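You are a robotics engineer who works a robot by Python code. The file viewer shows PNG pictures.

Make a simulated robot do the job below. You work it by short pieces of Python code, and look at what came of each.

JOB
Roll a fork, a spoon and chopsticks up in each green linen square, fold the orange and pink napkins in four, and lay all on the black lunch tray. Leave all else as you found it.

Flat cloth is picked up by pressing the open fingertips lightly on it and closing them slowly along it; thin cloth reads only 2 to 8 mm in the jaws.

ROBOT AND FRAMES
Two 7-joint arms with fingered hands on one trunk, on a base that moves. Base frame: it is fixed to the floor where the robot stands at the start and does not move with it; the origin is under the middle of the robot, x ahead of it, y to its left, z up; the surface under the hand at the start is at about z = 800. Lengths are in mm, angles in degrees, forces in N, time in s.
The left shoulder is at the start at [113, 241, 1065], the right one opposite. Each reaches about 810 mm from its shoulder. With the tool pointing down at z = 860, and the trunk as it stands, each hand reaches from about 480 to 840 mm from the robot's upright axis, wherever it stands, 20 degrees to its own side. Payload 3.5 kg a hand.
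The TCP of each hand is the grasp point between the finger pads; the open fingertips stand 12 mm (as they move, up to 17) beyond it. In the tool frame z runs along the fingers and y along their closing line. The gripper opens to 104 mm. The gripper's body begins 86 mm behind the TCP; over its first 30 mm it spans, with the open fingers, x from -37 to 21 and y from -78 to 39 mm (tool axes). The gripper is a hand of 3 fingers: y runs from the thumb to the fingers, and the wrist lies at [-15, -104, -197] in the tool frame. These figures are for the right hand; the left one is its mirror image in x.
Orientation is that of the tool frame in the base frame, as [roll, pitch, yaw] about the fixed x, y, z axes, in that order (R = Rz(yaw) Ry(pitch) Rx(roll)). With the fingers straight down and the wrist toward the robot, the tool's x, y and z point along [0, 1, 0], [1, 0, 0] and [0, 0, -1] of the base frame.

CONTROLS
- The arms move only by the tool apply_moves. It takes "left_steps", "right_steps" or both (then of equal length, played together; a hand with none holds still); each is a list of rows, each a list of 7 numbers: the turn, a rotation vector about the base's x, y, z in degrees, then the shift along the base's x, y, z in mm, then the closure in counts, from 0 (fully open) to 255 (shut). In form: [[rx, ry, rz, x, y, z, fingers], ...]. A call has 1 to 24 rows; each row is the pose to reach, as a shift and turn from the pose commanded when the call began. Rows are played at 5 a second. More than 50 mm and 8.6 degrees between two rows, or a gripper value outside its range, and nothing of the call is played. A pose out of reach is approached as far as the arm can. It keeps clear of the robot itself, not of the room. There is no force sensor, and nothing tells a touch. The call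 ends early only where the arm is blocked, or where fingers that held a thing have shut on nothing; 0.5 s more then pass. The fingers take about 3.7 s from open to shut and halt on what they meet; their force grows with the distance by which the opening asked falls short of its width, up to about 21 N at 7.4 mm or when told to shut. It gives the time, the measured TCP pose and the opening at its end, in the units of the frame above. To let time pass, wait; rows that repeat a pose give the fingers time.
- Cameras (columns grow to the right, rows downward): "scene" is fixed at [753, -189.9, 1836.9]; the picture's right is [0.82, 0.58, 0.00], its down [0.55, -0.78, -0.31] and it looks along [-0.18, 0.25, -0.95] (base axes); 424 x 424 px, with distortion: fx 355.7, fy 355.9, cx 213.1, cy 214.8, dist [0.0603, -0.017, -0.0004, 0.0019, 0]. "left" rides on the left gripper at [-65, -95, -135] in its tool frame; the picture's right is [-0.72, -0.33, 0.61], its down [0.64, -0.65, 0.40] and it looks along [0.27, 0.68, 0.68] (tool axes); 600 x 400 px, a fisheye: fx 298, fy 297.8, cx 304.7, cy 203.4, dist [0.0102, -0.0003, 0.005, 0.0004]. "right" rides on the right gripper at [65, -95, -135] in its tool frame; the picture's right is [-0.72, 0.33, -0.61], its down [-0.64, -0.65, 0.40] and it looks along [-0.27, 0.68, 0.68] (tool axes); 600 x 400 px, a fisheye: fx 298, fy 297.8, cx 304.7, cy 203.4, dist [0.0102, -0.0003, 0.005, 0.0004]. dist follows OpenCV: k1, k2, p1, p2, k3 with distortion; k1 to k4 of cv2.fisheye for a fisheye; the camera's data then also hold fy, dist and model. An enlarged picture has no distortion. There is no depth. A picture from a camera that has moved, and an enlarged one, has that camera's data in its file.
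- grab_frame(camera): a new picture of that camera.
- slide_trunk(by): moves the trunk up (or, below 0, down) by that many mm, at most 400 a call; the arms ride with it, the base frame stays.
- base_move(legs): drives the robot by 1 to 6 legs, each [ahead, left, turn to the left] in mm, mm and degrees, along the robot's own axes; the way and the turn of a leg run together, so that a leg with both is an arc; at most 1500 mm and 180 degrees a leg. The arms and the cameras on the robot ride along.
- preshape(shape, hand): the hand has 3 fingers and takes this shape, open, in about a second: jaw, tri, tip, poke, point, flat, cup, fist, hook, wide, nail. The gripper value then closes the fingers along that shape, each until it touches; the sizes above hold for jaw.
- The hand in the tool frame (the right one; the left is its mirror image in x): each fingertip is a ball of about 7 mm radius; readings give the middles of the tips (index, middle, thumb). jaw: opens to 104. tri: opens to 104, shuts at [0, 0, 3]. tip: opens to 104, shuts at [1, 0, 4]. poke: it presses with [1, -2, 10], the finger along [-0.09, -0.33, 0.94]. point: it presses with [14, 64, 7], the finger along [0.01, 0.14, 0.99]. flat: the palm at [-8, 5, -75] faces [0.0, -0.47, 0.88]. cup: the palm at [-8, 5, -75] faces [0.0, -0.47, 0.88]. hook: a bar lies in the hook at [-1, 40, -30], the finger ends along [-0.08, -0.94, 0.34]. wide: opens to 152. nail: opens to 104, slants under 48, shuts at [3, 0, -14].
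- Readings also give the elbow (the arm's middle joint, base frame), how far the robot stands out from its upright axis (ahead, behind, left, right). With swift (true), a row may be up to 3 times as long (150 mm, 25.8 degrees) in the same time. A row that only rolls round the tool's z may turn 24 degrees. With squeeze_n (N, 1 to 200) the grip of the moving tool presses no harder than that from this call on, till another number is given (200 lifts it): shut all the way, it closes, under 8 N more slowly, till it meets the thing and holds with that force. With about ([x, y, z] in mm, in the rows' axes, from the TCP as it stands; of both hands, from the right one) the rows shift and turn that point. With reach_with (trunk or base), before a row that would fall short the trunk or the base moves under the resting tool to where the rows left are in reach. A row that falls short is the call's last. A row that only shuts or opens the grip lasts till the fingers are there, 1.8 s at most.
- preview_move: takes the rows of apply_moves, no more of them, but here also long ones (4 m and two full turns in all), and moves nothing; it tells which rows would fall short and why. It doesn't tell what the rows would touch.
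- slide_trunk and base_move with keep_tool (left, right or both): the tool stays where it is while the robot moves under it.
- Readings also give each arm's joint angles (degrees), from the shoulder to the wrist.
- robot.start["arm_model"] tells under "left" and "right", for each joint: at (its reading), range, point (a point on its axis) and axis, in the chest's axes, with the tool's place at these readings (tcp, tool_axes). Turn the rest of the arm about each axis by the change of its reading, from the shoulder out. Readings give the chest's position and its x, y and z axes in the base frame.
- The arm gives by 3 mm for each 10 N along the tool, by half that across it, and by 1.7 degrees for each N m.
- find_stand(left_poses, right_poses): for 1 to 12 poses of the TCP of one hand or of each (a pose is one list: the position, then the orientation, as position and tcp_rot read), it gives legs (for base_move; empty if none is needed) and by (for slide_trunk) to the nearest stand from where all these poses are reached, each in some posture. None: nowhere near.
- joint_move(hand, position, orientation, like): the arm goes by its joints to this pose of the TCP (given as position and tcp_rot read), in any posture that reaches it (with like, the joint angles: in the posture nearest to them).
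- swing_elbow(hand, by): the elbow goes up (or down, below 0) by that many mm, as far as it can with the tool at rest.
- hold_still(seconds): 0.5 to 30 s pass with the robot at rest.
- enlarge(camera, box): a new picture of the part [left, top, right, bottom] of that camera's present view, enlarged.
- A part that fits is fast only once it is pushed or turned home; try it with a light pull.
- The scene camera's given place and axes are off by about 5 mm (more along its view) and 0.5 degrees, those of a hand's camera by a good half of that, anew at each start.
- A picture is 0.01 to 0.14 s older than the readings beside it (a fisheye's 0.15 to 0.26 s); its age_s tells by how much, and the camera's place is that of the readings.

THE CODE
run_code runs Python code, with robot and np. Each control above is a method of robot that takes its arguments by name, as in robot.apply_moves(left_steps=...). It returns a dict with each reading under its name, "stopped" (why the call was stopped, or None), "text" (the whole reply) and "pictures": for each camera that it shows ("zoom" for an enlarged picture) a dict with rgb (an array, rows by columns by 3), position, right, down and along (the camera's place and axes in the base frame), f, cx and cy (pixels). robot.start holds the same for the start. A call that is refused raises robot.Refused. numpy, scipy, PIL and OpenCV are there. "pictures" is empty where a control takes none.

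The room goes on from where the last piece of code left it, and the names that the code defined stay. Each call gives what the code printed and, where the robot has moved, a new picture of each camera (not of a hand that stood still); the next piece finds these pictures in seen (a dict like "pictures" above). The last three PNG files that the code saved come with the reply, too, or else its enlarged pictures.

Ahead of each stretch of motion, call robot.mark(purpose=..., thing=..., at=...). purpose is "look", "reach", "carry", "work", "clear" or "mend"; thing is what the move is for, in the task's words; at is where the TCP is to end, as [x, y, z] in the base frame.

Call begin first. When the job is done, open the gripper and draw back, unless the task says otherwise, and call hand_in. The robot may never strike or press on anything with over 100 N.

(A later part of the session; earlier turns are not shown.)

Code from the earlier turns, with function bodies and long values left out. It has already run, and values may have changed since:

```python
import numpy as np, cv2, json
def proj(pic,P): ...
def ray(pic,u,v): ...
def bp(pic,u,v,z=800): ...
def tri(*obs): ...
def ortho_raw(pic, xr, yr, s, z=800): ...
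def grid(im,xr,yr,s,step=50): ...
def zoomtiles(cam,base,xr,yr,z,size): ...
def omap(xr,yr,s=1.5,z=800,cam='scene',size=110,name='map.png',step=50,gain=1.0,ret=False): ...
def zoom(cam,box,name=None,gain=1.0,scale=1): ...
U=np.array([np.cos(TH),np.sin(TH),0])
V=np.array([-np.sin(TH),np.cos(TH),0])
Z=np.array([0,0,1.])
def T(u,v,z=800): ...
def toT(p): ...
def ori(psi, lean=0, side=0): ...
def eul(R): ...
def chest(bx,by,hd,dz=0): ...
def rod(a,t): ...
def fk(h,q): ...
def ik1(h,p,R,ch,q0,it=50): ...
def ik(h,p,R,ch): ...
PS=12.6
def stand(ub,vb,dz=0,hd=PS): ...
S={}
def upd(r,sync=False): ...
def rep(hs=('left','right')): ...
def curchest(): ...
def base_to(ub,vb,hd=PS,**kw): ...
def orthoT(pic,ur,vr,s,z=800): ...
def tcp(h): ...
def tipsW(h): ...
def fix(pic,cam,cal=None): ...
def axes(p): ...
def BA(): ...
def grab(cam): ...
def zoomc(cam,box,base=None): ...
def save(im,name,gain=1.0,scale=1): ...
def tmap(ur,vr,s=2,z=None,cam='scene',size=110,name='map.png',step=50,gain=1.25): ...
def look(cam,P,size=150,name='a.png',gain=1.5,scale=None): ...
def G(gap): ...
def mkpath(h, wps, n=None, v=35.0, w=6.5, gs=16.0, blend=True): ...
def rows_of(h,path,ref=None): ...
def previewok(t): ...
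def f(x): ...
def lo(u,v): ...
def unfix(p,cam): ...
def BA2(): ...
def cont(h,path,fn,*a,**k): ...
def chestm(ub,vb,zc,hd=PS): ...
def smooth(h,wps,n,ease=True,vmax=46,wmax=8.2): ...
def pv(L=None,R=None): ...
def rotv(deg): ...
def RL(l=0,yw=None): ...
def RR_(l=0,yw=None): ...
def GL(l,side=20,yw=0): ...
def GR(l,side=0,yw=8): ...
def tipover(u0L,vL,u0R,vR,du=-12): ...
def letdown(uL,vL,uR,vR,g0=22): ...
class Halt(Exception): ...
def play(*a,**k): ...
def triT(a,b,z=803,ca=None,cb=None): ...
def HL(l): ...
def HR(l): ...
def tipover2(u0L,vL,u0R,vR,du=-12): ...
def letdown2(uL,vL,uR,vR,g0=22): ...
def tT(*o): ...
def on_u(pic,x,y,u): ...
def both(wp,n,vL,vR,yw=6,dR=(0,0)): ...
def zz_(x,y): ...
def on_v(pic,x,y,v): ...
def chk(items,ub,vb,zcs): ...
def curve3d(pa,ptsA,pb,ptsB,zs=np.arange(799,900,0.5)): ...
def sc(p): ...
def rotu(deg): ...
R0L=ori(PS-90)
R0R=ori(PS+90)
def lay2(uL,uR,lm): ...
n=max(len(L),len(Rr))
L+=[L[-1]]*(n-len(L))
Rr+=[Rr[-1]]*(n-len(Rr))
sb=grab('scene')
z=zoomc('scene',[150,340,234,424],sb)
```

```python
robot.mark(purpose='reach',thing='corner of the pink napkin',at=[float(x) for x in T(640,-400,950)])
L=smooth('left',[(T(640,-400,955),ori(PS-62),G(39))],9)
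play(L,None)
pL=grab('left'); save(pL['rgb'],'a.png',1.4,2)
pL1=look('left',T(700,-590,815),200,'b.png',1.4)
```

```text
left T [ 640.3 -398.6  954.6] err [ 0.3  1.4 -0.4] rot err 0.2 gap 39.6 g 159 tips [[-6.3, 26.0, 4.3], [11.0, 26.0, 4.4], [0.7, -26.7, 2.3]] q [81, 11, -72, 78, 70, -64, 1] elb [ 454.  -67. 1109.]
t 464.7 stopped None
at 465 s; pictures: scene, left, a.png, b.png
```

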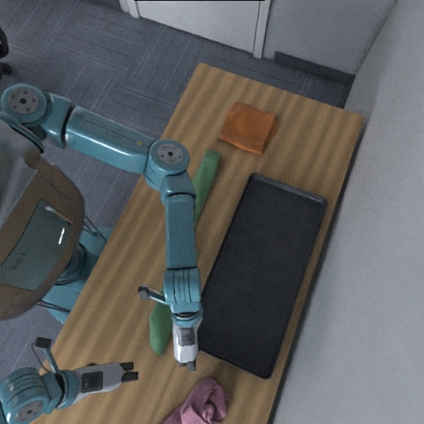

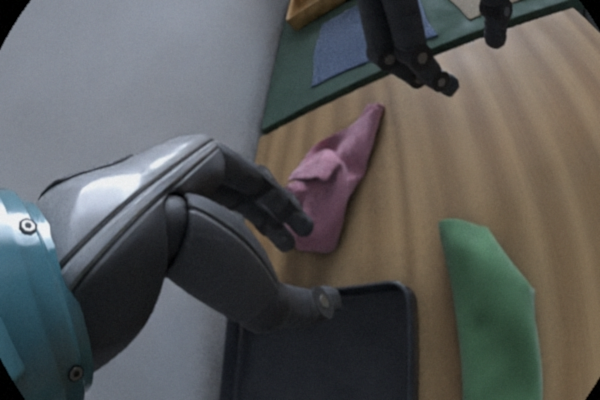

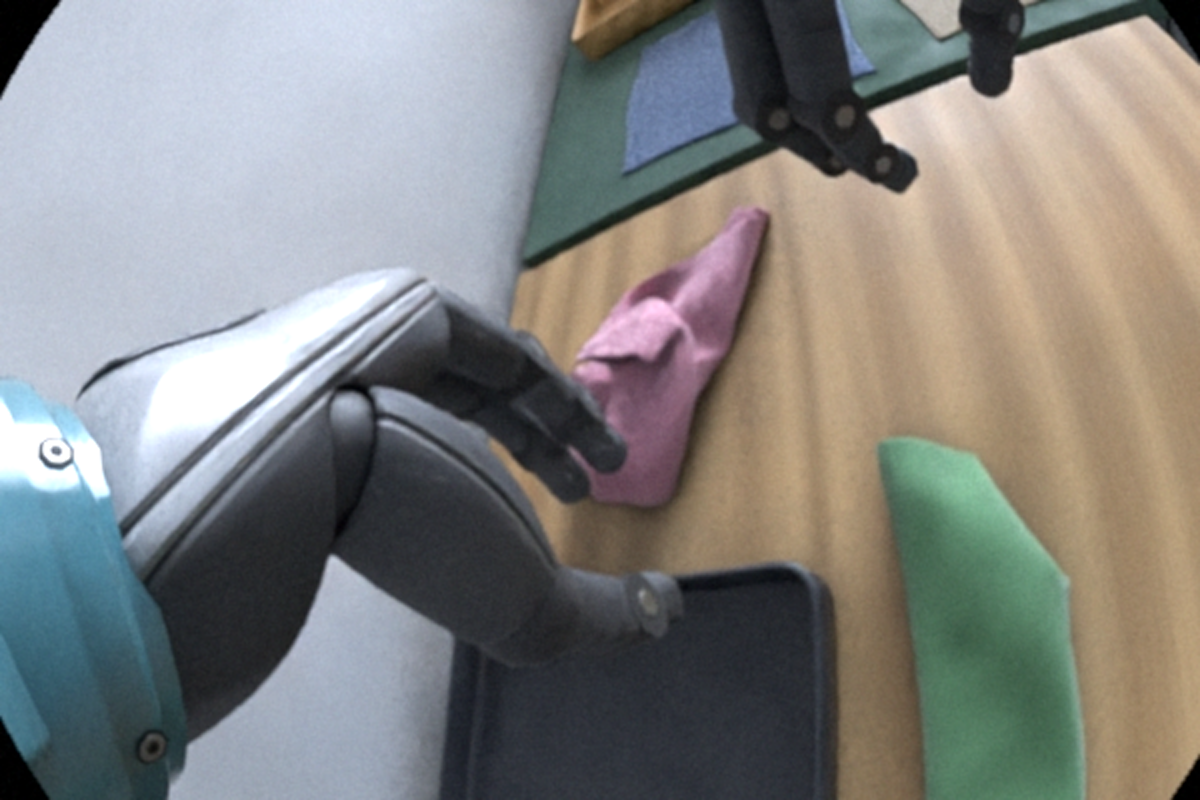

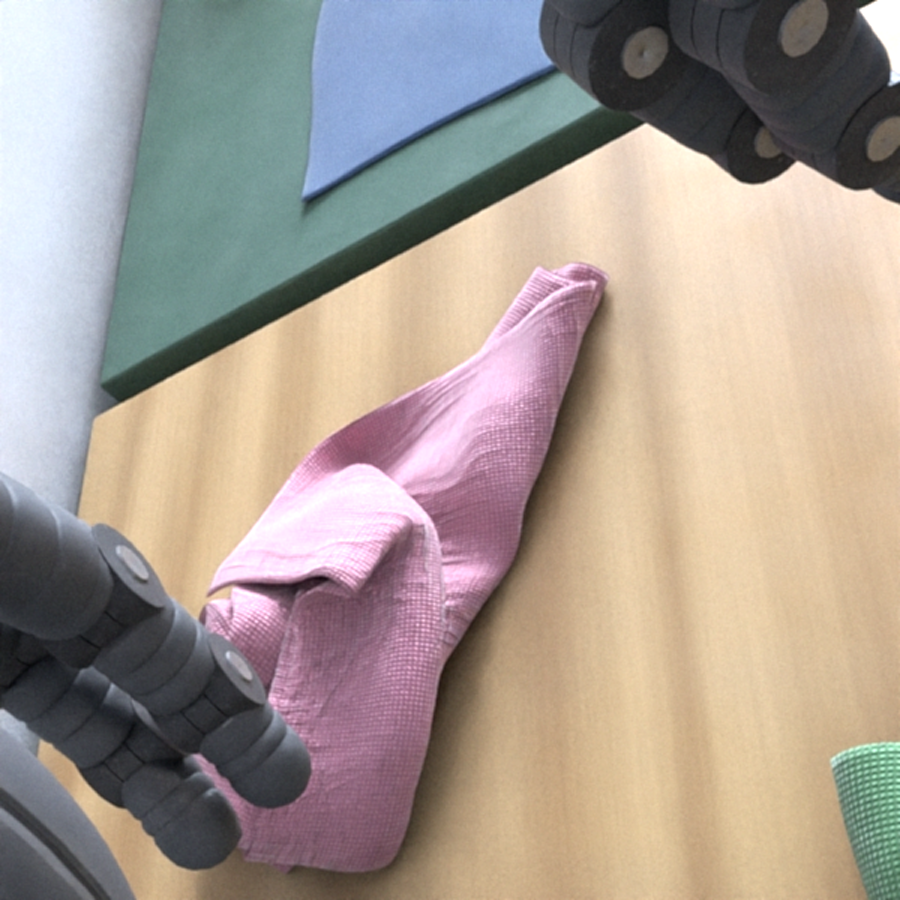

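```python
Pt=bp(pL1,575*2/3,280*2/3,808); print(np.round(toT(Pt),1))
pT=look('left',Pt,50,'a.png',1.4)
pH=look('left',T(720,-570,835),80,'b.png',1.4)
pS=look('scene',T(745,-530,825),50,'c.png',1.3)
for a in [(1148,14),(523,268),(1200,60)]: print([np.round(toT(bp(pL,a[0]/2,a[1]/2,z)),0) for z in (800,760)])
```

```text
[ 641.7 -660.7  808. ]
[array([ 294., -728.,  800.]), array([ 261., -782.,  760.])]
[array([ 896., -743.,  800.]), array([ 946., -799.,  760.])]
[array([ 293., -663.,  800.]), array([ 259., -708.,  760.])]
at 465 s; pictures: a.png, b.png, c.png
```

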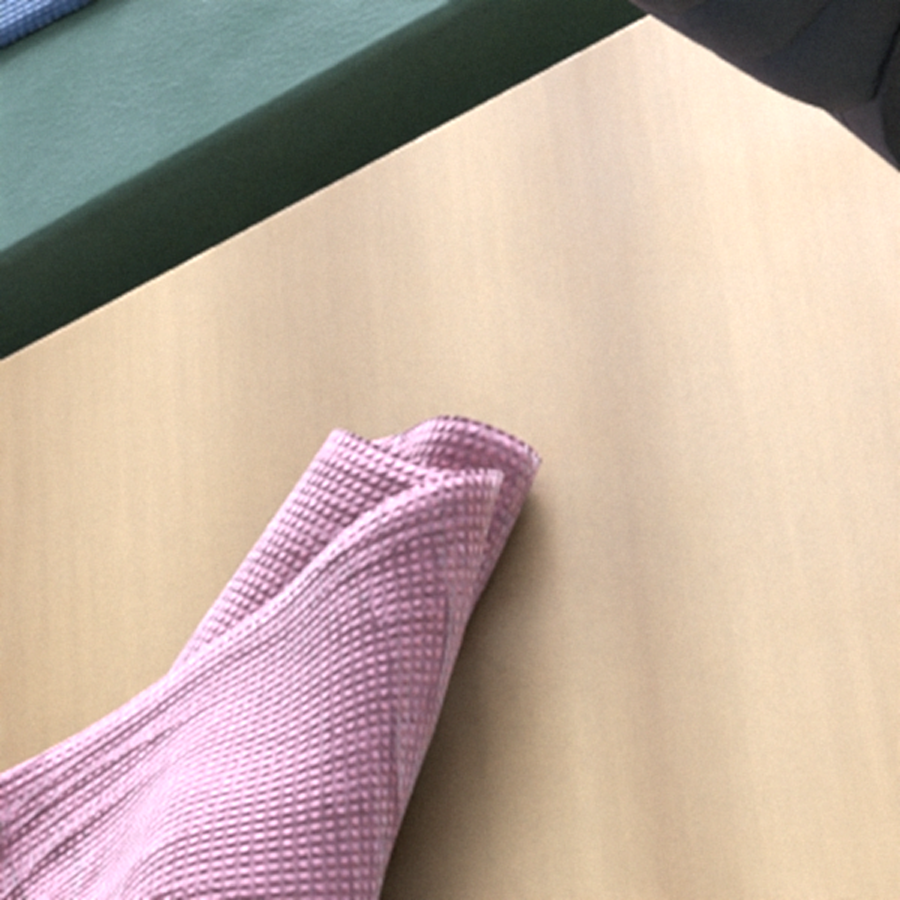

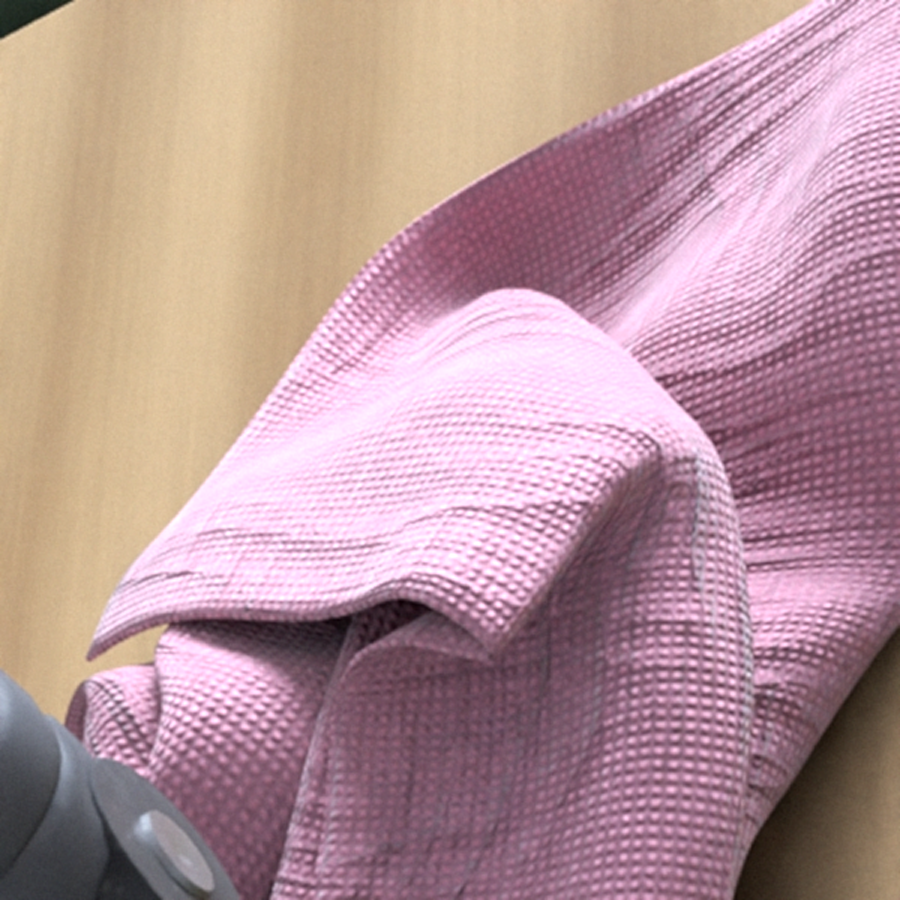

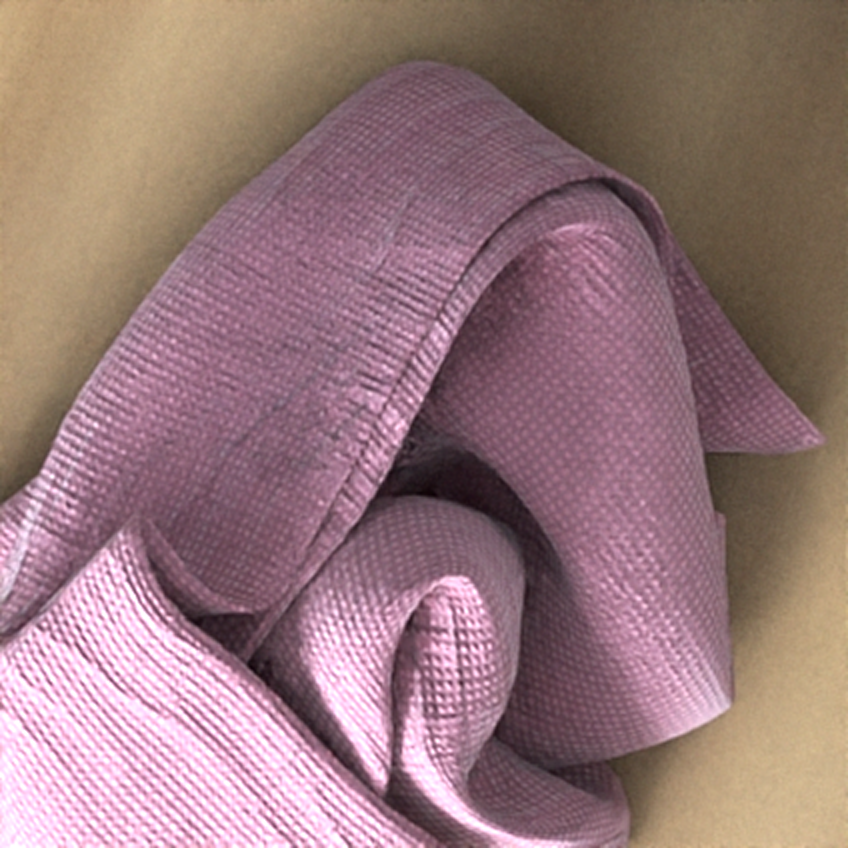

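```python
k=600/900; ks=424/848
print('hairpin',tT((pH,490*k,655*k),(pS,140*ks,520*ks)))
print('hem join',tT((pH,355*k,620*k),(pS,250*ks,665*ks)))
for z in (820,830,840,850): print(z,'Q',np.round(toT(bp(pH,90*k,660*k,z)),1),'P',np.round(toT(bp(pS,825*ks,440*ks,z-20)),1))
for vb in(-340,-450):
  for ub in (93,115):
    print(ub,vb); chk([('left',T(790,-493,812),ori(PS-75,0,0)),('left',T(790,-493,812),ori(PS-75,0,-20)),('left',T(790,-493,812),ori(PS-75,0,20)),('left',T(785,-493,812),ori(PS-10,-10,0)),('right',T(770,-570,840),ori(PS+70,0,0)),('right',T(770,-570,840),ori(PS,-10,0))],ub,vb,[1100,1150])
```

```text
hairpin (array([ 703. , -532.8,  848.5]), [2.0, 2.0])
hem join (array([ 724.8, -545.6,  845.3]), [0.8, 0.8])
820 Q [ 789.8 -576.   820. ] P [ 795.4 -492.2  800. ]
830 Q [ 780.3 -567.2  830. ] P [ 794.5 -490.8  810. ]
840 Q [ 770.8 -558.5  840. ] P [ 793.5 -489.5  820. ]
850 Q [ 761.3 -549.7  850. ] P [ 792.6 -488.2  830. ]
93 -340
1100 l:e69/m3j2 l:e25/m1j2 l:e122/m1j2 l:e55/m0j2 r:e0/m38j6 r:e0/m51j6
1150 l:e93/m5j2 l:e52/m0j2 l:e143/m4j2 l:e136/m0j2 r:e3/m9j4 r:e0/m58j6
115 -340
1100 l:e54/m5j2 l:e17/m0j2 l:e99/m7j2 l:e0/m1j2 r:e0/m40j6 r:e0/m45j4
1150 l:e77/m6j2 l:e56/m0j2 l:e122/m8j2 l:e71/m0j2 r:e0/m38j4 r:e0/m54j4
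93 -450
1100 l:e32/m6j4 l:e0/m23j2 l:e90/m3j4 l:e0/m24j2 r:e0/m41j2 r:e0/m44j6
1150 l:e60/m17j2 l:e1/m8j2 l:e114/m16j2 l:e0/m19j2 r:e0/m23j4 r:e0/m47j2
115 -450
1100 l:e10/m11j4 l:e0/m27j2 l:e66/m8j4 l:e0/m27j2 r:e0/m45j6 r:e0/m41j6
1150 l:e37/m15j2 l:e0/m21j2 l:e91/m8j4 l:e0/m23j2 r:e0/m40j2 r:e0/m47j6
at 465 s; pictures: none, as the robot has not moved
```

```python
robot.mark(purpose='reach',thing='corners of the pink napkin',at=[float(x) for x in T(700,-420,915)])
L=smooth('left',[(T(680,-310,990),ori(PS-55,0,-10),G(30))],10)
Rr=smooth('right',[(T(670,-570,990),ori(PS+40,0,0),G(36))],10)
n=max(len(L),len(Rr)); L+=[L[-1]]*(n-len(L)); Rr+=[Rr[-1]]*(n-len(Rr))
play(L,Rr)
r=base_to(96,-450)
r=upd(robot.slide_trunk(by=-80),True); rep(); print(S['chest position'])
pL=look('left',T(760,-520,830),140,'a.png',1.4)
pR=look('right',T(750,-550,830),140,'b.png',1.4)
```

```text
left T [ 680.  -308.7  990.1] err [0.  1.3 0.1] rot err 0.3 gap 32.0 g 181 tips [[-5.6, 22.7, 4.3], [10.8, 23.1, 3.1], [0.2, -22.6, 3.6]] q [86, 22, -72, 86, 65, -66, 4] elb [ 448.   -9. 1134.]
right T [ 669.9 -569.   990.2] err [-0.1  1.   0.2] rot err 0.2 gap 37.1 g 167 tips [[6.7, 25.1, 3.3], [-11.0, 25.7, 3.6], [0.3, -26.6, 2.9]] q [75, 50, -57, 94, 78, -68, -2] elb [ 370. -793. 1120.]
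t 467.8 stopped None
base [ 100.  -454.6] 12.7 stopped None
left T [ 682.5 -427.   911. ] err [0. 0. 0.] rot err 0.0 gap 32.0 g 181 tips [[-5.6, 22.7, 4.3], [10.8, 23.1, 3.1], [0.2, -22.6, 3.6]] q [77, 18, -54, 95, 52, -80, 2] elb [ 465. -138.  993.]
right T [ 670.3 -686.6  910.9] err [0. 0. 0.] rot err 0.0 gap 37.1 g 167 tips [[6.7, 25.1, 3.3], [-11.0, 25.7, 3.6], [0.3, -26.6, 2.9]] q [66, 48, -38, 102, 70, -79, -1] elb [ 383. -903.  995.]
t 470.9 stopped None
[269.2, -403.4, 1110.6]
at 471 s; pictures: scene, right, left, a.png, b.png
```

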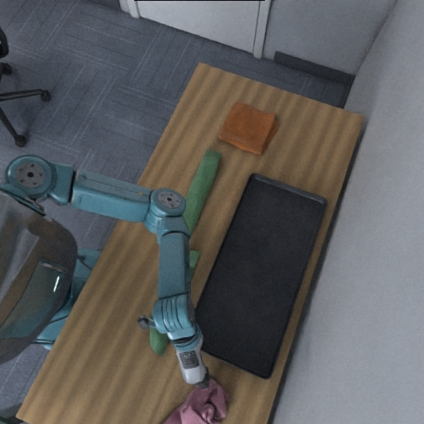

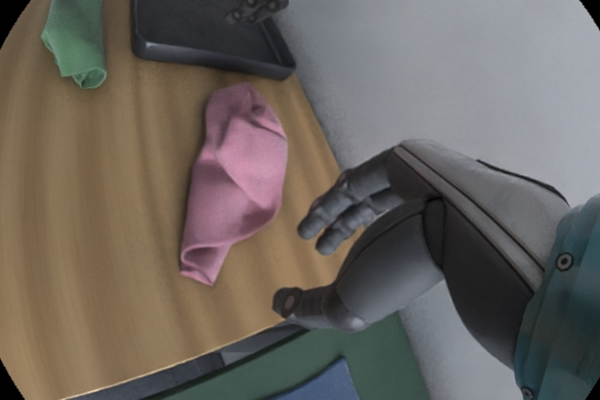

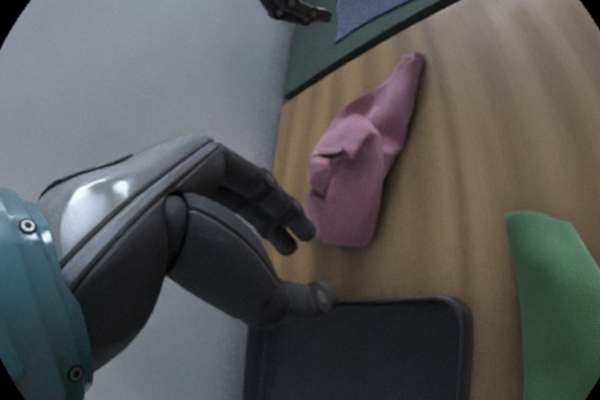

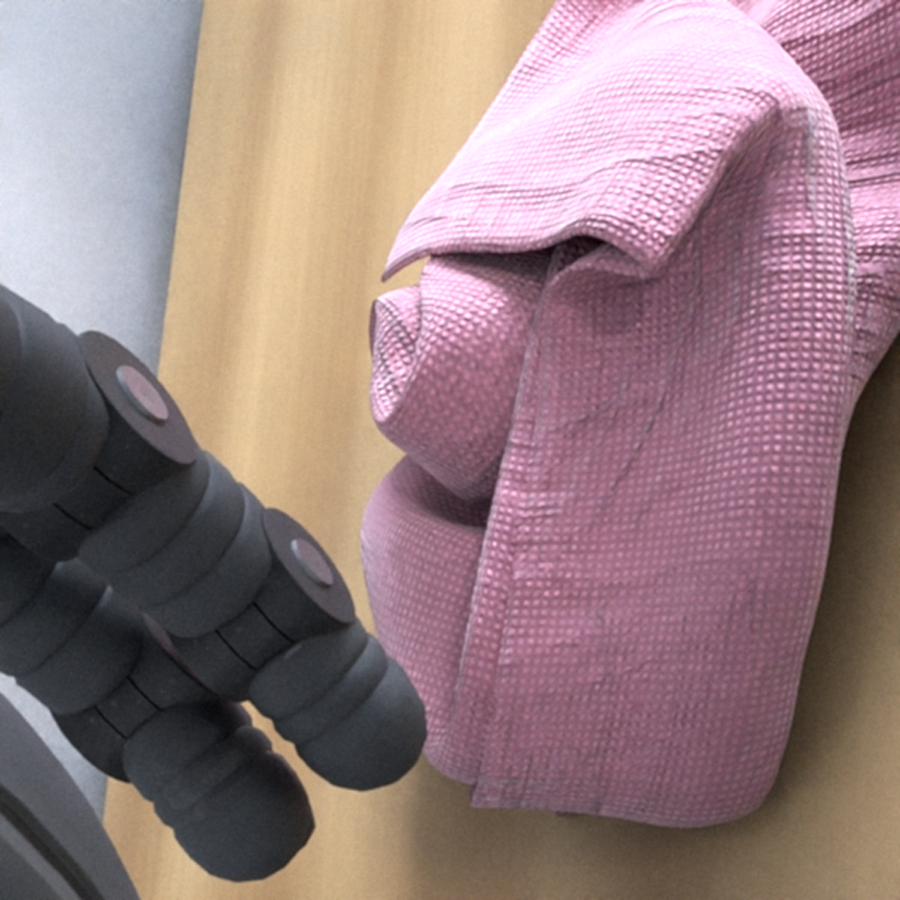

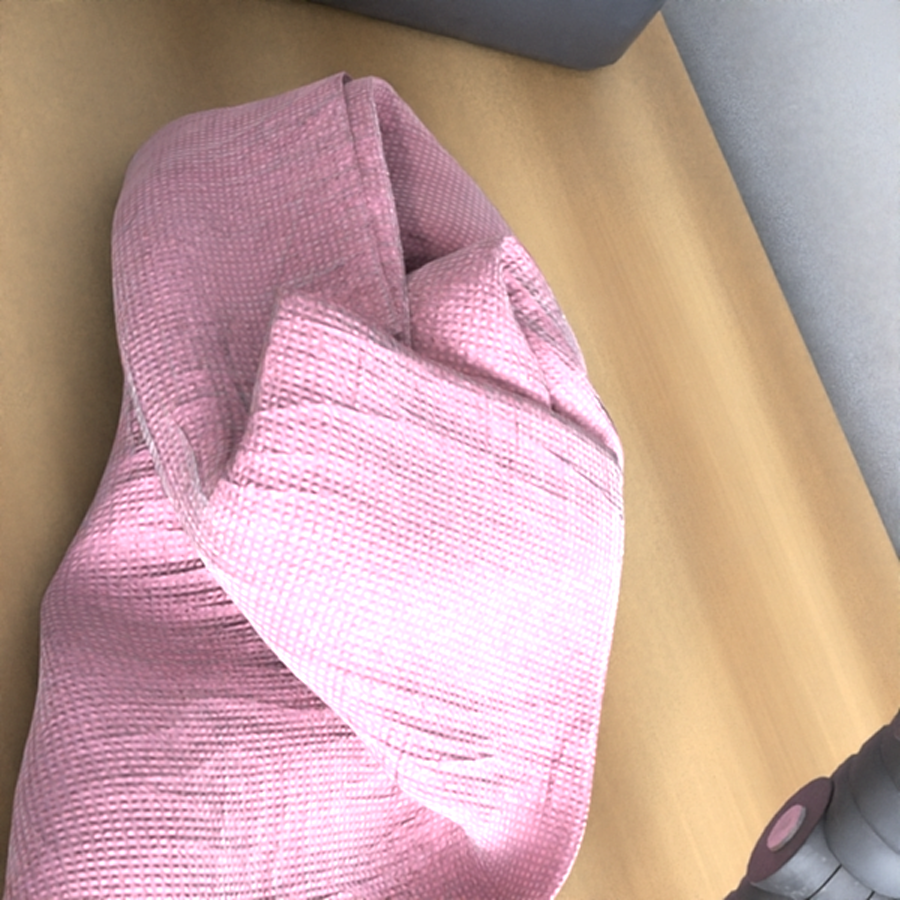

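```python
k=600/900; ks=424/848
print('Q',tT((pL,384*k,280*k),(pR,622*k,470*k)),tT((pL,384*k,280*k),(pH,90*k,660*k)))
print('hairpin',tT((pL,655*k,272*k),(pR,283*k,295*k)))
print('band top-left',tT((pL,473*k,805*k),(pR,343*k,75*k)))
print('rose',tT((pL,378*k,420*k),(pR,508*k,238*k)))
def epi(pa,a,pb,pts):
    # match point a in pa to polyline pts in pb
    best=None
    for p0,p1 in zip(pts[:-1],pts[1:]):
        for f in np.linspace(0,1,25):
            q=np.array(p0)*(1-f)+np.array(p1)*f
            P,e=tT((pa,a[0]*k,a[1]*k),(pb,q[0]*k,q[1]*k))
            if best is None or e[0]<best[1]: best=(P,e[0],q)
    return best
hem2R=[(622,470),(622,530),(600,680),(585,830),(555,898)]
for a in[(405,222),(450,165),(500,90),(550,10)]: print('hem2',epi(pL,a,pR,hem2R))
hem1R=[(622,470),(560,420),(480,388),(400,345),(283,295)]
for a in[(430,254),(540,250),(590,235)]: print('hem1',epi(pL,a,pR,hem1R))
pS=look('scene',T(770,-520,825),40,'a.png',1.3)
pQ=look('right',T(760,-570,840),60,'b.png',1.2)
```

```text
Q (array([ 769.8, -554.1,  841.9]), [2.8, 2.8]) (array([ 769.6, -556.4,  839.8]), [1.7, 1.7])
hairpin (array([ 703.1, -528.4,  848.4]), [2.5, 2.5])
band top-left (array([ 748.4, -458.5,  832.8]), [1.9, 1.9])
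rose (array([ 750.1, -515.5,  856.6]), [1.6, 1.6])
hem2 (array([ 770.9, -570.2,  833.2]), 0.0, array([615.58333333, 573.75      ]))
hem2 (array([ 766.7, -583.9,  826.6]), 0.1, array([603.66666667, 655.        ]))
hem2 (array([ 760.5, -600.6,  821.1]), 0.1, array([593.125, 748.75 ]))
hem2 (array([ 752.6, -617.4,  816.8]), 0.1, array([578.75      , 844.16666667]))
hem1 (array([ 744.6, -545.8,  850.8]), 0.1, array([513.33333333, 401.33333333]))
hem1 (array([ 718.7, -536.1,  852.4]), 0.1, array([375.625     , 334.58333333]))
hem1 (array([ 707.5, -533.8,  853.9]), 0.1, array([317.125     , 309.58333333]))
at 471 s; pictures: a.png, b.png
```

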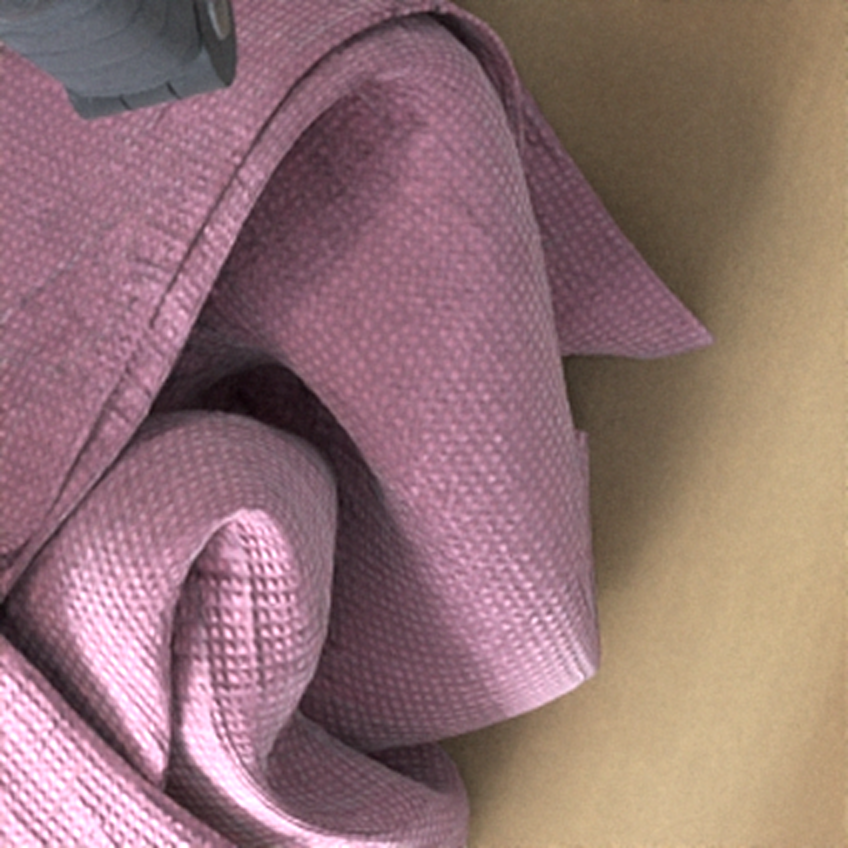

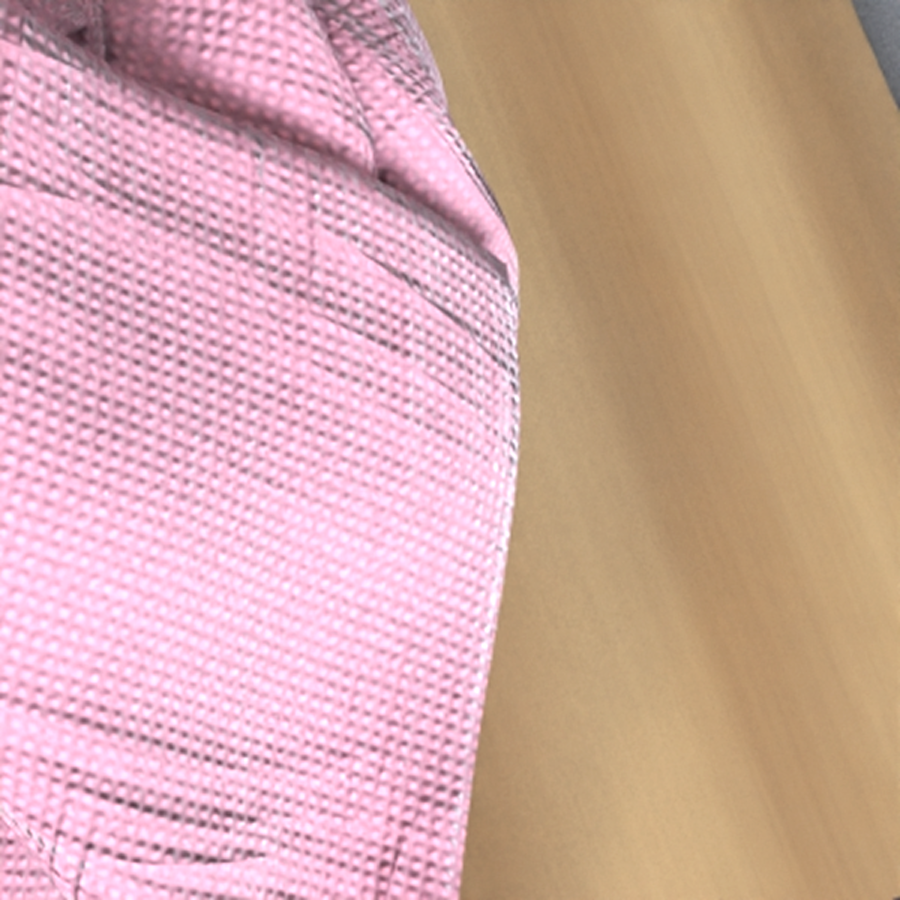

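```python
robot.mark(purpose='reach',thing='far-left corner of the pink napkin',at=[float(x) for x in T(790,-488,812)])
L=smooth('left',[(T(790,-470,890),ori(PS-70,0,-18),G(30))],8)
pv(L,None); play(L,None)
pL=look('left',T(785,-490,815),130,'a.png',1.5)
pS=look('scene',T(780,-490,825),60,'b.png',1.3)
```

```text
every row is in reach
left T [ 790.3 -470.2  889.7] err [ 0.3 -0.2 -0.3] rot err 0.2 gap 32.0 g 181 tips [[-5.6, 22.7, 4.3], [10.8, 23.1, 3.1], [0.2, -22.6, 3.6]] q [85, 2, -56, 52, 60, -64, -36] elb [ 488. -227. 1032.]
t 473.2 stopped None
at 473 s; pictures: scene, left, a.png, b.png
```

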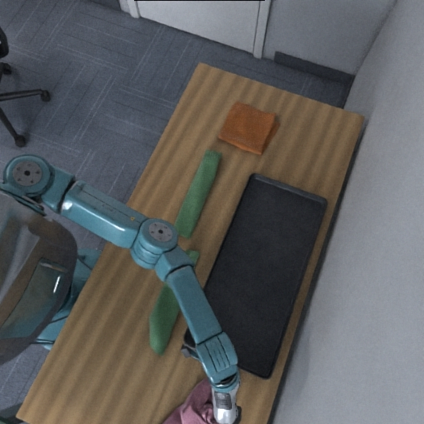

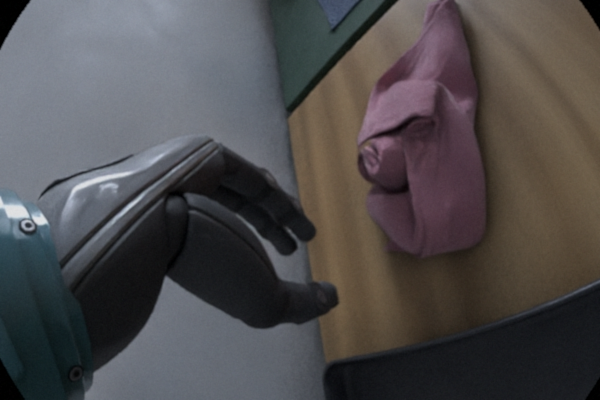

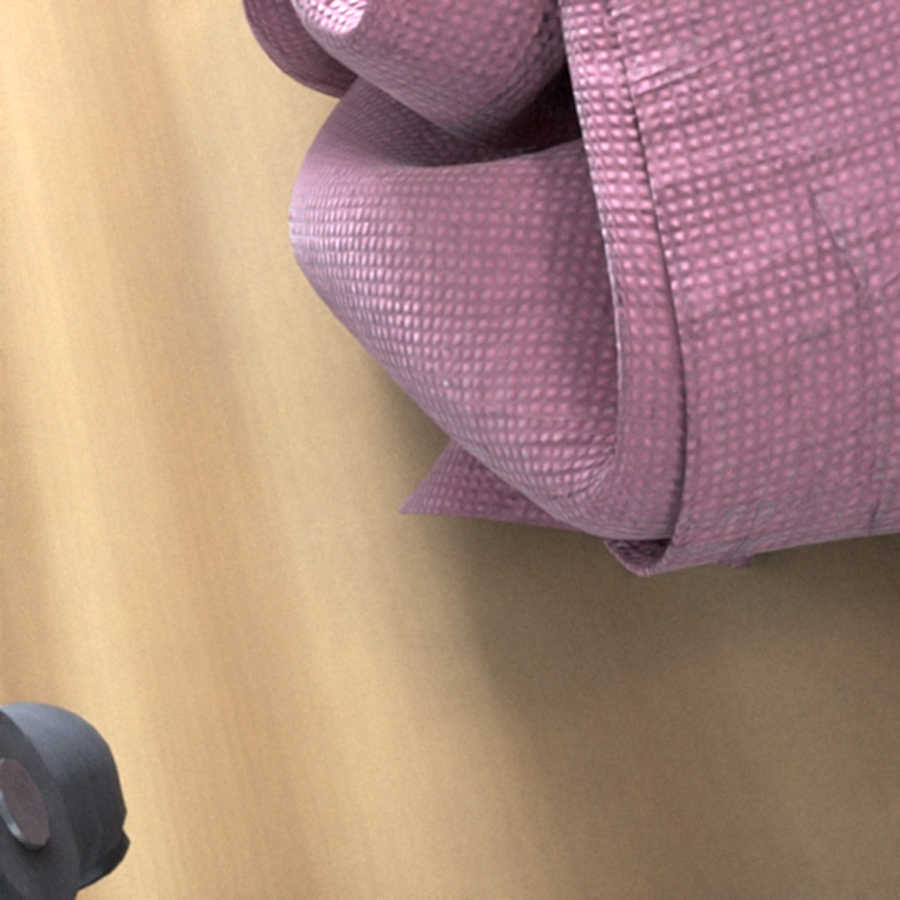

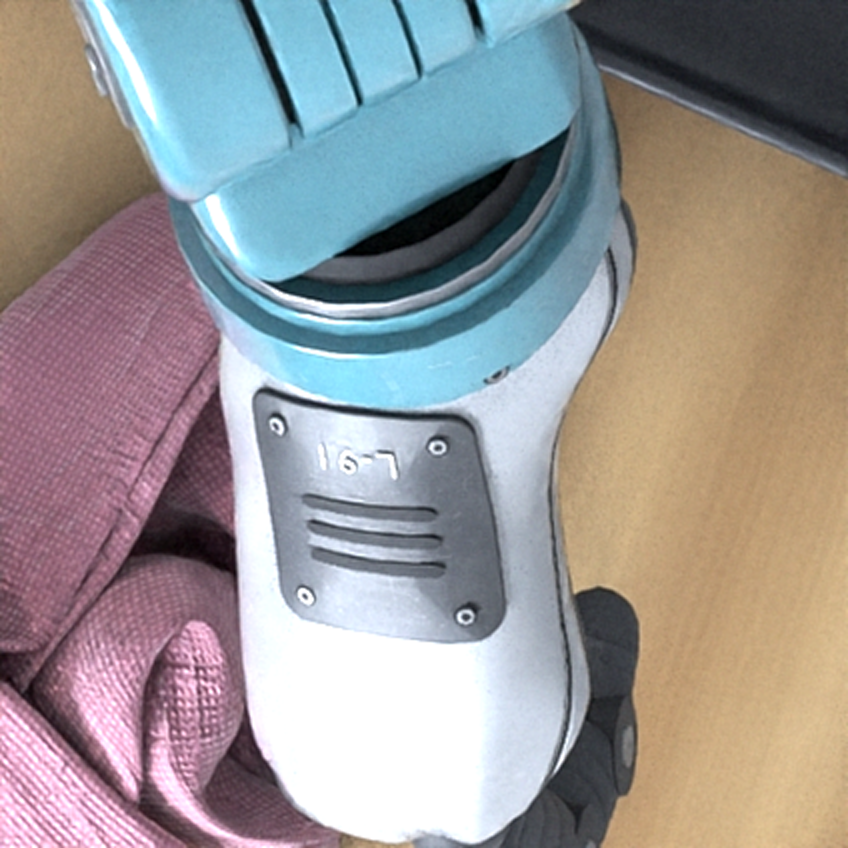

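```python
pL2=look('left',T(765,-560,835),90,'a.png',1.6)
print('P',tT((pL,400*k,513*k),(pS,0,0)) if False else np.round(toT(bp(pL,400*k,513*k,802)),1))
for nm,P in [('Q',(769.8,-555,841)),('h2',(770.9,-570.2,833.2)),('h2b',(766.7,-583.9,826.6)),('h1',(744.6,-545.8,850.8))]:
    print(nm,np.round(proj(pL2,T(*P))/k))
```

```text
P [ 799.2 -485.4  802. ]
Q [354. 535.]
h2 [370. 436.]
h2b [418. 318.]
h1 [524. 394.]
at 473 s; pictures: a.png
```

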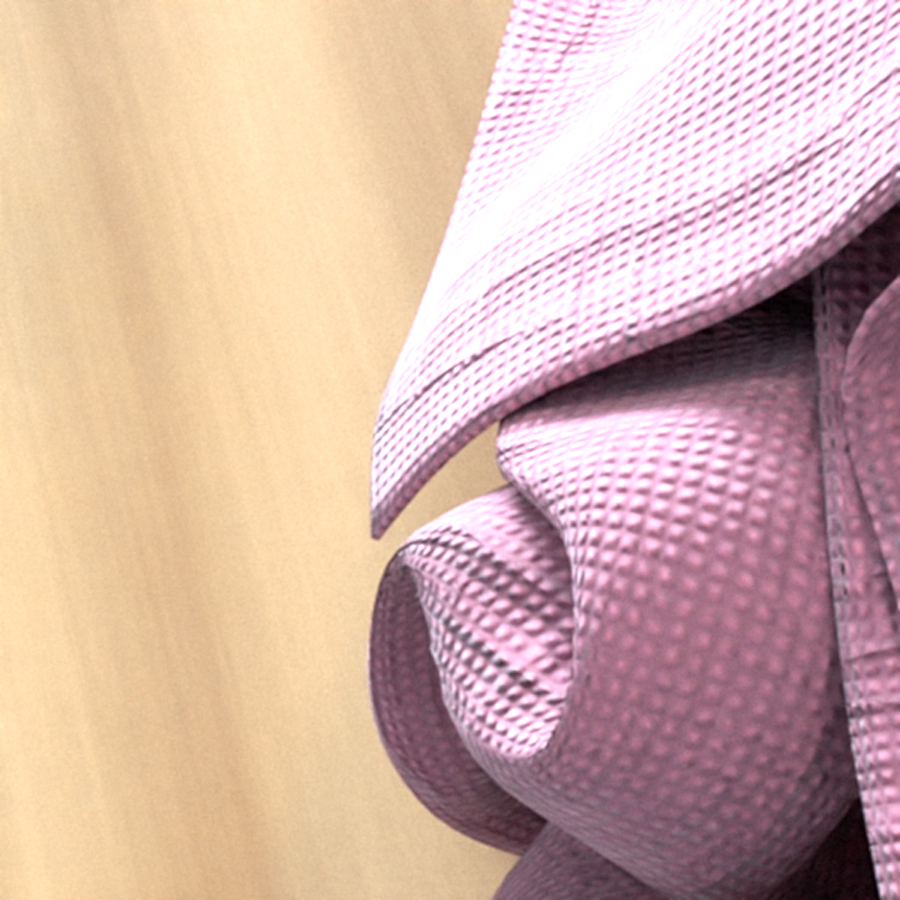

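```python
import cv2
from scipy.ndimage import gaussian_filter, map_coordinates
def gimg(p,s1=1.0,s2=12):
    g=p['rgb'].astype(float).mean(2); return gaussian_filter(g,s1)/ (gaussian_filter(g,s2)+5)
pL3=look('left',T(745,-580,835),110,None); pR3=look('right',T(745,-580,835),100,None)
GI={id(p):gimg(p,3.0,25) for p in (pL3,pR3,pH)}
def samp(p,P):
    uv=proj(p,P).reshape(-1,2); return map_coordinates(GI[id(p)],[uv[:,1],uv[:,0]],order=1,mode='nearest')
def ncc(a,b): a=a-a.mean(); b=b-b.mean(); return (a@b)/np.sqrt((a@a)*(b@b)+1e-12)
a,b=np.meshgrid(np.linspace(-7,7,29),np.linspace(-7,7,29))
for (u,v) in[(755,-565),(750,-580),(740,-570),(735,-585),(730,-595),(722,-575),(740,-600)]:
    res=[]
    for z in np.arange(815,862,0.5):
        best=-1
        for su,sv in[(-0.3,0.5),(-0.1,0.5),(-0.3,0.3),(-0.5,0.5),(0,0.3),(-0.2,0.7)]:
            P=(u+a)[...,None]*U+(v+b)[...,None]*V+(z+su*a+sv*b)[...,None]*Z
            s=[samp(p,P) for p in(pL3,pR3,pH)]
            best=max(best,(ncc(s[0],s[1])+ncc(s[0],s[2])+ncc(s[1],s[2]))/3)
        res.append((best,z))
    res.sort(reverse=True); print(u,v,[(round(x,2),z) for x,z in res[:5]])
save(pR3['rgb'],'a.png',1.2,1.5); save(pL3['rgb'],'b.png',1.4,1.5)
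```

```text
755 -565 [(np.float64(0.74), np.float64(830.5)), (np.float64(0.73), np.float64(830.0)), (np.float64(0.71), np.float64(829.5)), (np.float64(0.7), np.float64(831.0)), (np.float64(0.67), np.float64(829.0))]
750 -580 [(np.float64(0.78), np.float64(845.5)), (np.float64(0.78), np.float64(845.0)), (np.float64(0.77), np.float64(846.0)), (np.float64(0.76), np.float64(844.5)), (np.float64(0.76), np.float64(846.5))]
740 -570 [(np.float64(0.5), np.float64(822.5)), (np.float64(0.49), np.float64(821.5)), (np.float64(0.49), np.float64(820.5)), (np.float64(0.49), np.float64(821.0)), (np.float64(0.49), np.float64(823.0))]
735 -585 [(np.float64(0.41), np.float64(848.0)), (np.float64(0.41), np.float64(848.5)), (np.float64(0.39), np.float64(847.5)), (np.float64(0.39), np.float64(818.0)), (np.float64(0.38), np.float64(849.0))]
730 -595 [(np.float64(0.53), np.float64(819.5)), (np.float64(0.53), np.float64(819.0)), (np.float64(0.51), np.float64(820.0)), (np.float64(0.51), np.float64(836.5)), (np.float64(0.5), np.float64(818.5))]
722 -575 [(np.float64(0.69), np.float64(842.0)), (np.float64(0.68), np.float64(841.5)), (np.float64(0.66), np.float64(842.5)), (np.float64(0.66), np.float64(841.0)), (np.float64(0.64), np.float64(840.5))]
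740 -600 [(np.float64(0.5), np.float64(815.5)), (np.float64(0.5), np.float64(815.0)), (np.float64(0.49), np.float64(816.0)), (np.float64(0.46), np.float64(816.5)), (np.float64(0.41), np.float64(817.0))]
at 473 s; pictures: a.png, b.png
```

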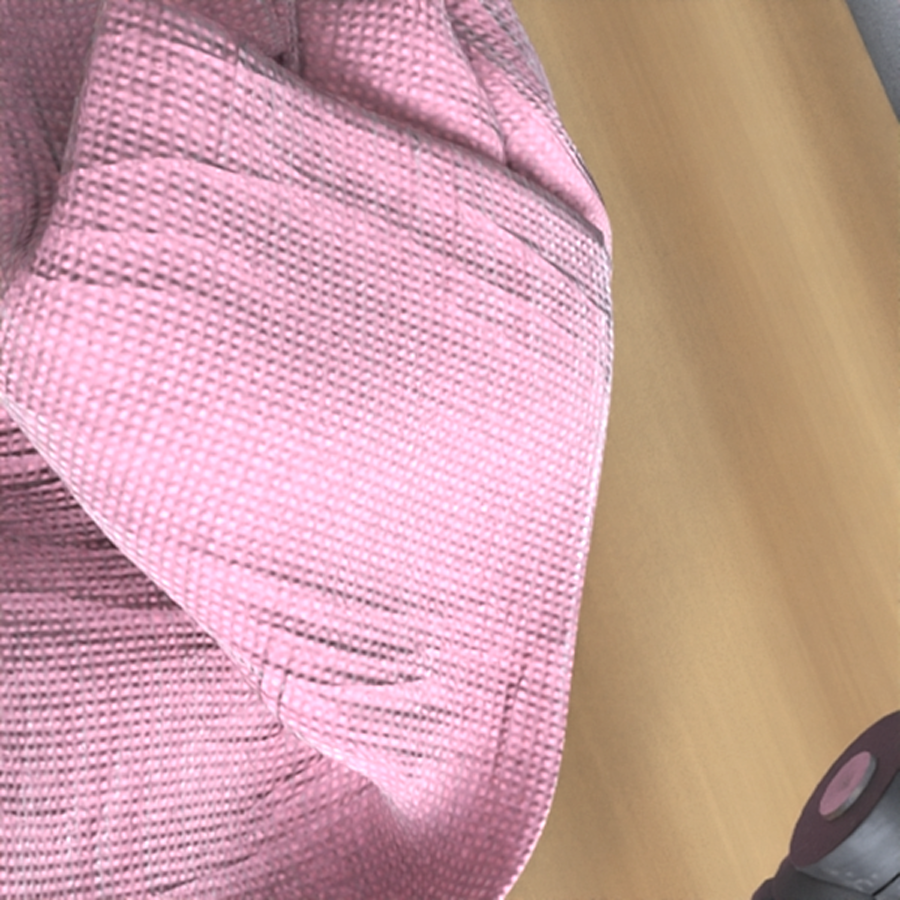

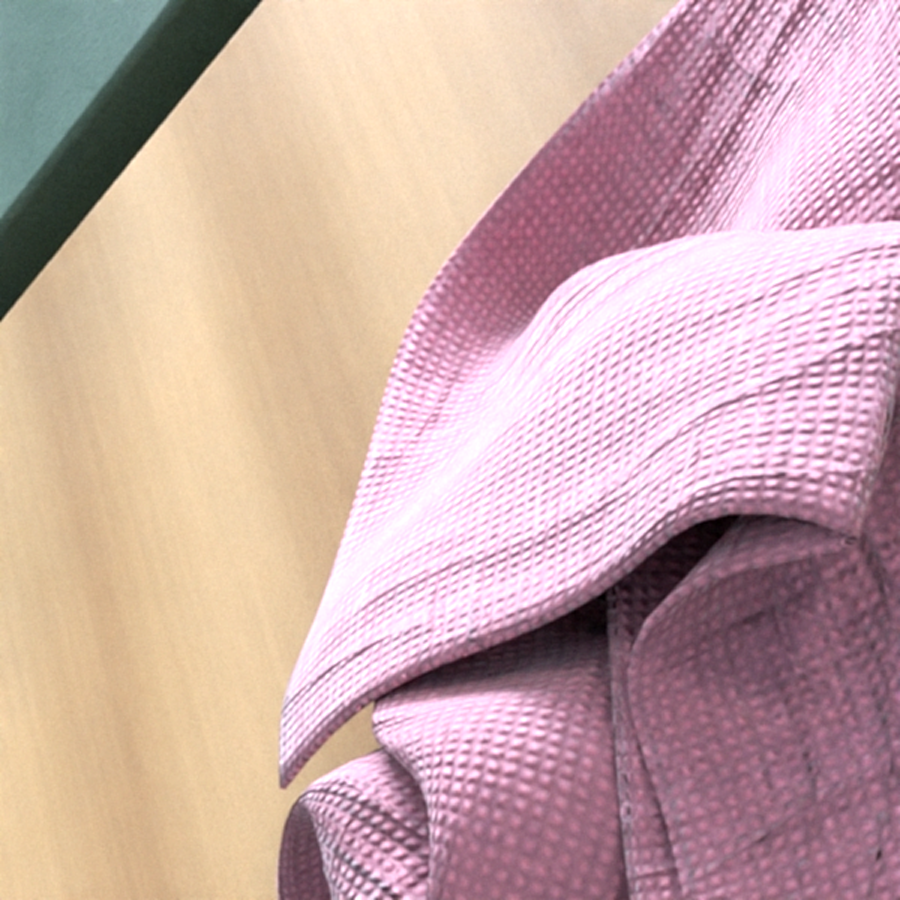

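```python
RQ=ori(PS+25,25,-15)
def tipsAt(p,R,gap):
    c=(gap+13)/2+1; return np.round([toT(p+R@np.array(t)) for t in([5.8,c,4],[-11.2,c,4],[0,-c,3])],1)
for pp in[(768,-572,836),(754,-577,837)]: print(tipsAt(T(*pp),RQ,42))
chk([('right',T(768,-572,836),RQ),('right',T(772,-574,880),RQ),('right',T(754,-577,837),RQ)],100,-454.6,[1110,1080])
robot.mark(purpose='reach',thing='top corner of the pink napkin',at=[float(x) for x in T(754,-577,837)])
L=smooth('left',[(T(775,-425,900),ori(PS-70,0,-12),G(30))],10)
Rr=smooth('right',[(T(735,-620,905),ori(PS+30,15,-8),G(40)),(T(768,-575,872),RQ,G(42))],10)
n=max(len(L),len(Rr)); L+=[L[-1]]*(n-len(L)); Rr+=[Rr[-1]]*(n-len(Rr))
pv(L,Rr)
```

```text
[[ 787.7 -555.5  821.8]
 [ 793.  -571.2  817.8]
 [ 743.2 -582.7  845.4]]
[[ 773.7 -560.5  822.8]
 [ 779.  -576.2  818.8]
 [ 729.2 -587.7  846.4]]
1110 r:e3/m9j4 r:e5/m10j4 r:e0/m31j4
1080 r:e0/m28j4 r:e0/m23j4 r:e0/m35j6
right hand would fall short: row 10 (row 10: the arm is stretched; short by 8.0 mm and 1.0 degrees; the last pose is in reach with the trunk moved by -50.0 mm; with reach_with the robot looks for a place from which the rows are in reach)
at 473 s; pictures: scene
```

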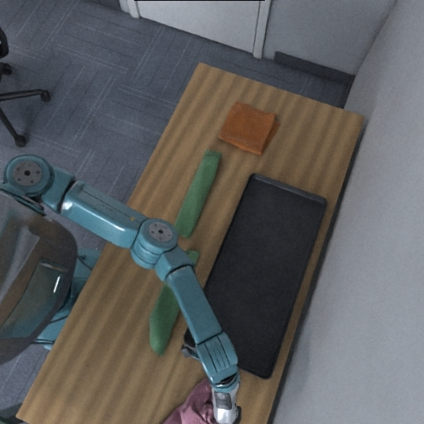

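```python
RQ=ori(PS+32,18,-17)
for pp in[(767,-573,835),(754,-579,836)]: print(tipsAt(T(*pp),RQ,42))
Rr=smooth('right',[(T(735,-620,905),ori(PS+35,10,-8),G(40)),(T(766,-577,868),RQ,G(42))],10)
n=max(len(L),len(Rr)); L+=[L[-1]]*(n-len(L)); Rr+=[Rr[-1]]*(n-len(Rr))
pv(L,Rr); chk([('right',T(767,-573,835),RQ)],100,-454.6,[1110])
play(L,Rr)
pL=look('left',T(765,-570,840),130,'a.png',1.5)
pR=look('right',T(765,-570,838),130,'b.png',1.3)
```

```text
[[ 785.9 -553.3  824.2]
 [ 793.2 -567.9  819.4]
 [ 742.8 -587.1  841.1]]
[[ 772.9 -559.3  825.2]
 [ 780.2 -573.9  820.4]
 [ 729.8 -593.1  842.1]]
every row is in reach
1110 r:e0/m30j4
left T [ 774.9 -423.7  899.2] err [-0.1  1.3 -0.8] rot err 0.2 gap 32.0 g 181 tips [[-5.6, 22.7, 4.3], [10.8, 23.1, 3.1], [0.2, -22.6, 3.6]] q [84, 8, -52, 58, 65, -71, -37] elb [ 487. -189. 1027.]
right T [ 766.5 -576.1  867.4] err [ 0.5  0.9 -0.6] rot err 0.3 gap 41.0 g 152 tips [[7.5, 28.1, 4.1], [-11.2, 27.9, 3.7], [-0.1, -28.8, 3.0]] q [90, 7, -47, 29, 67, -82, -10] elb [ 494. -708. 1060.]
t 476.5 stopped None
at 477 s; pictures: scene, right, left, a.png, b.png
```

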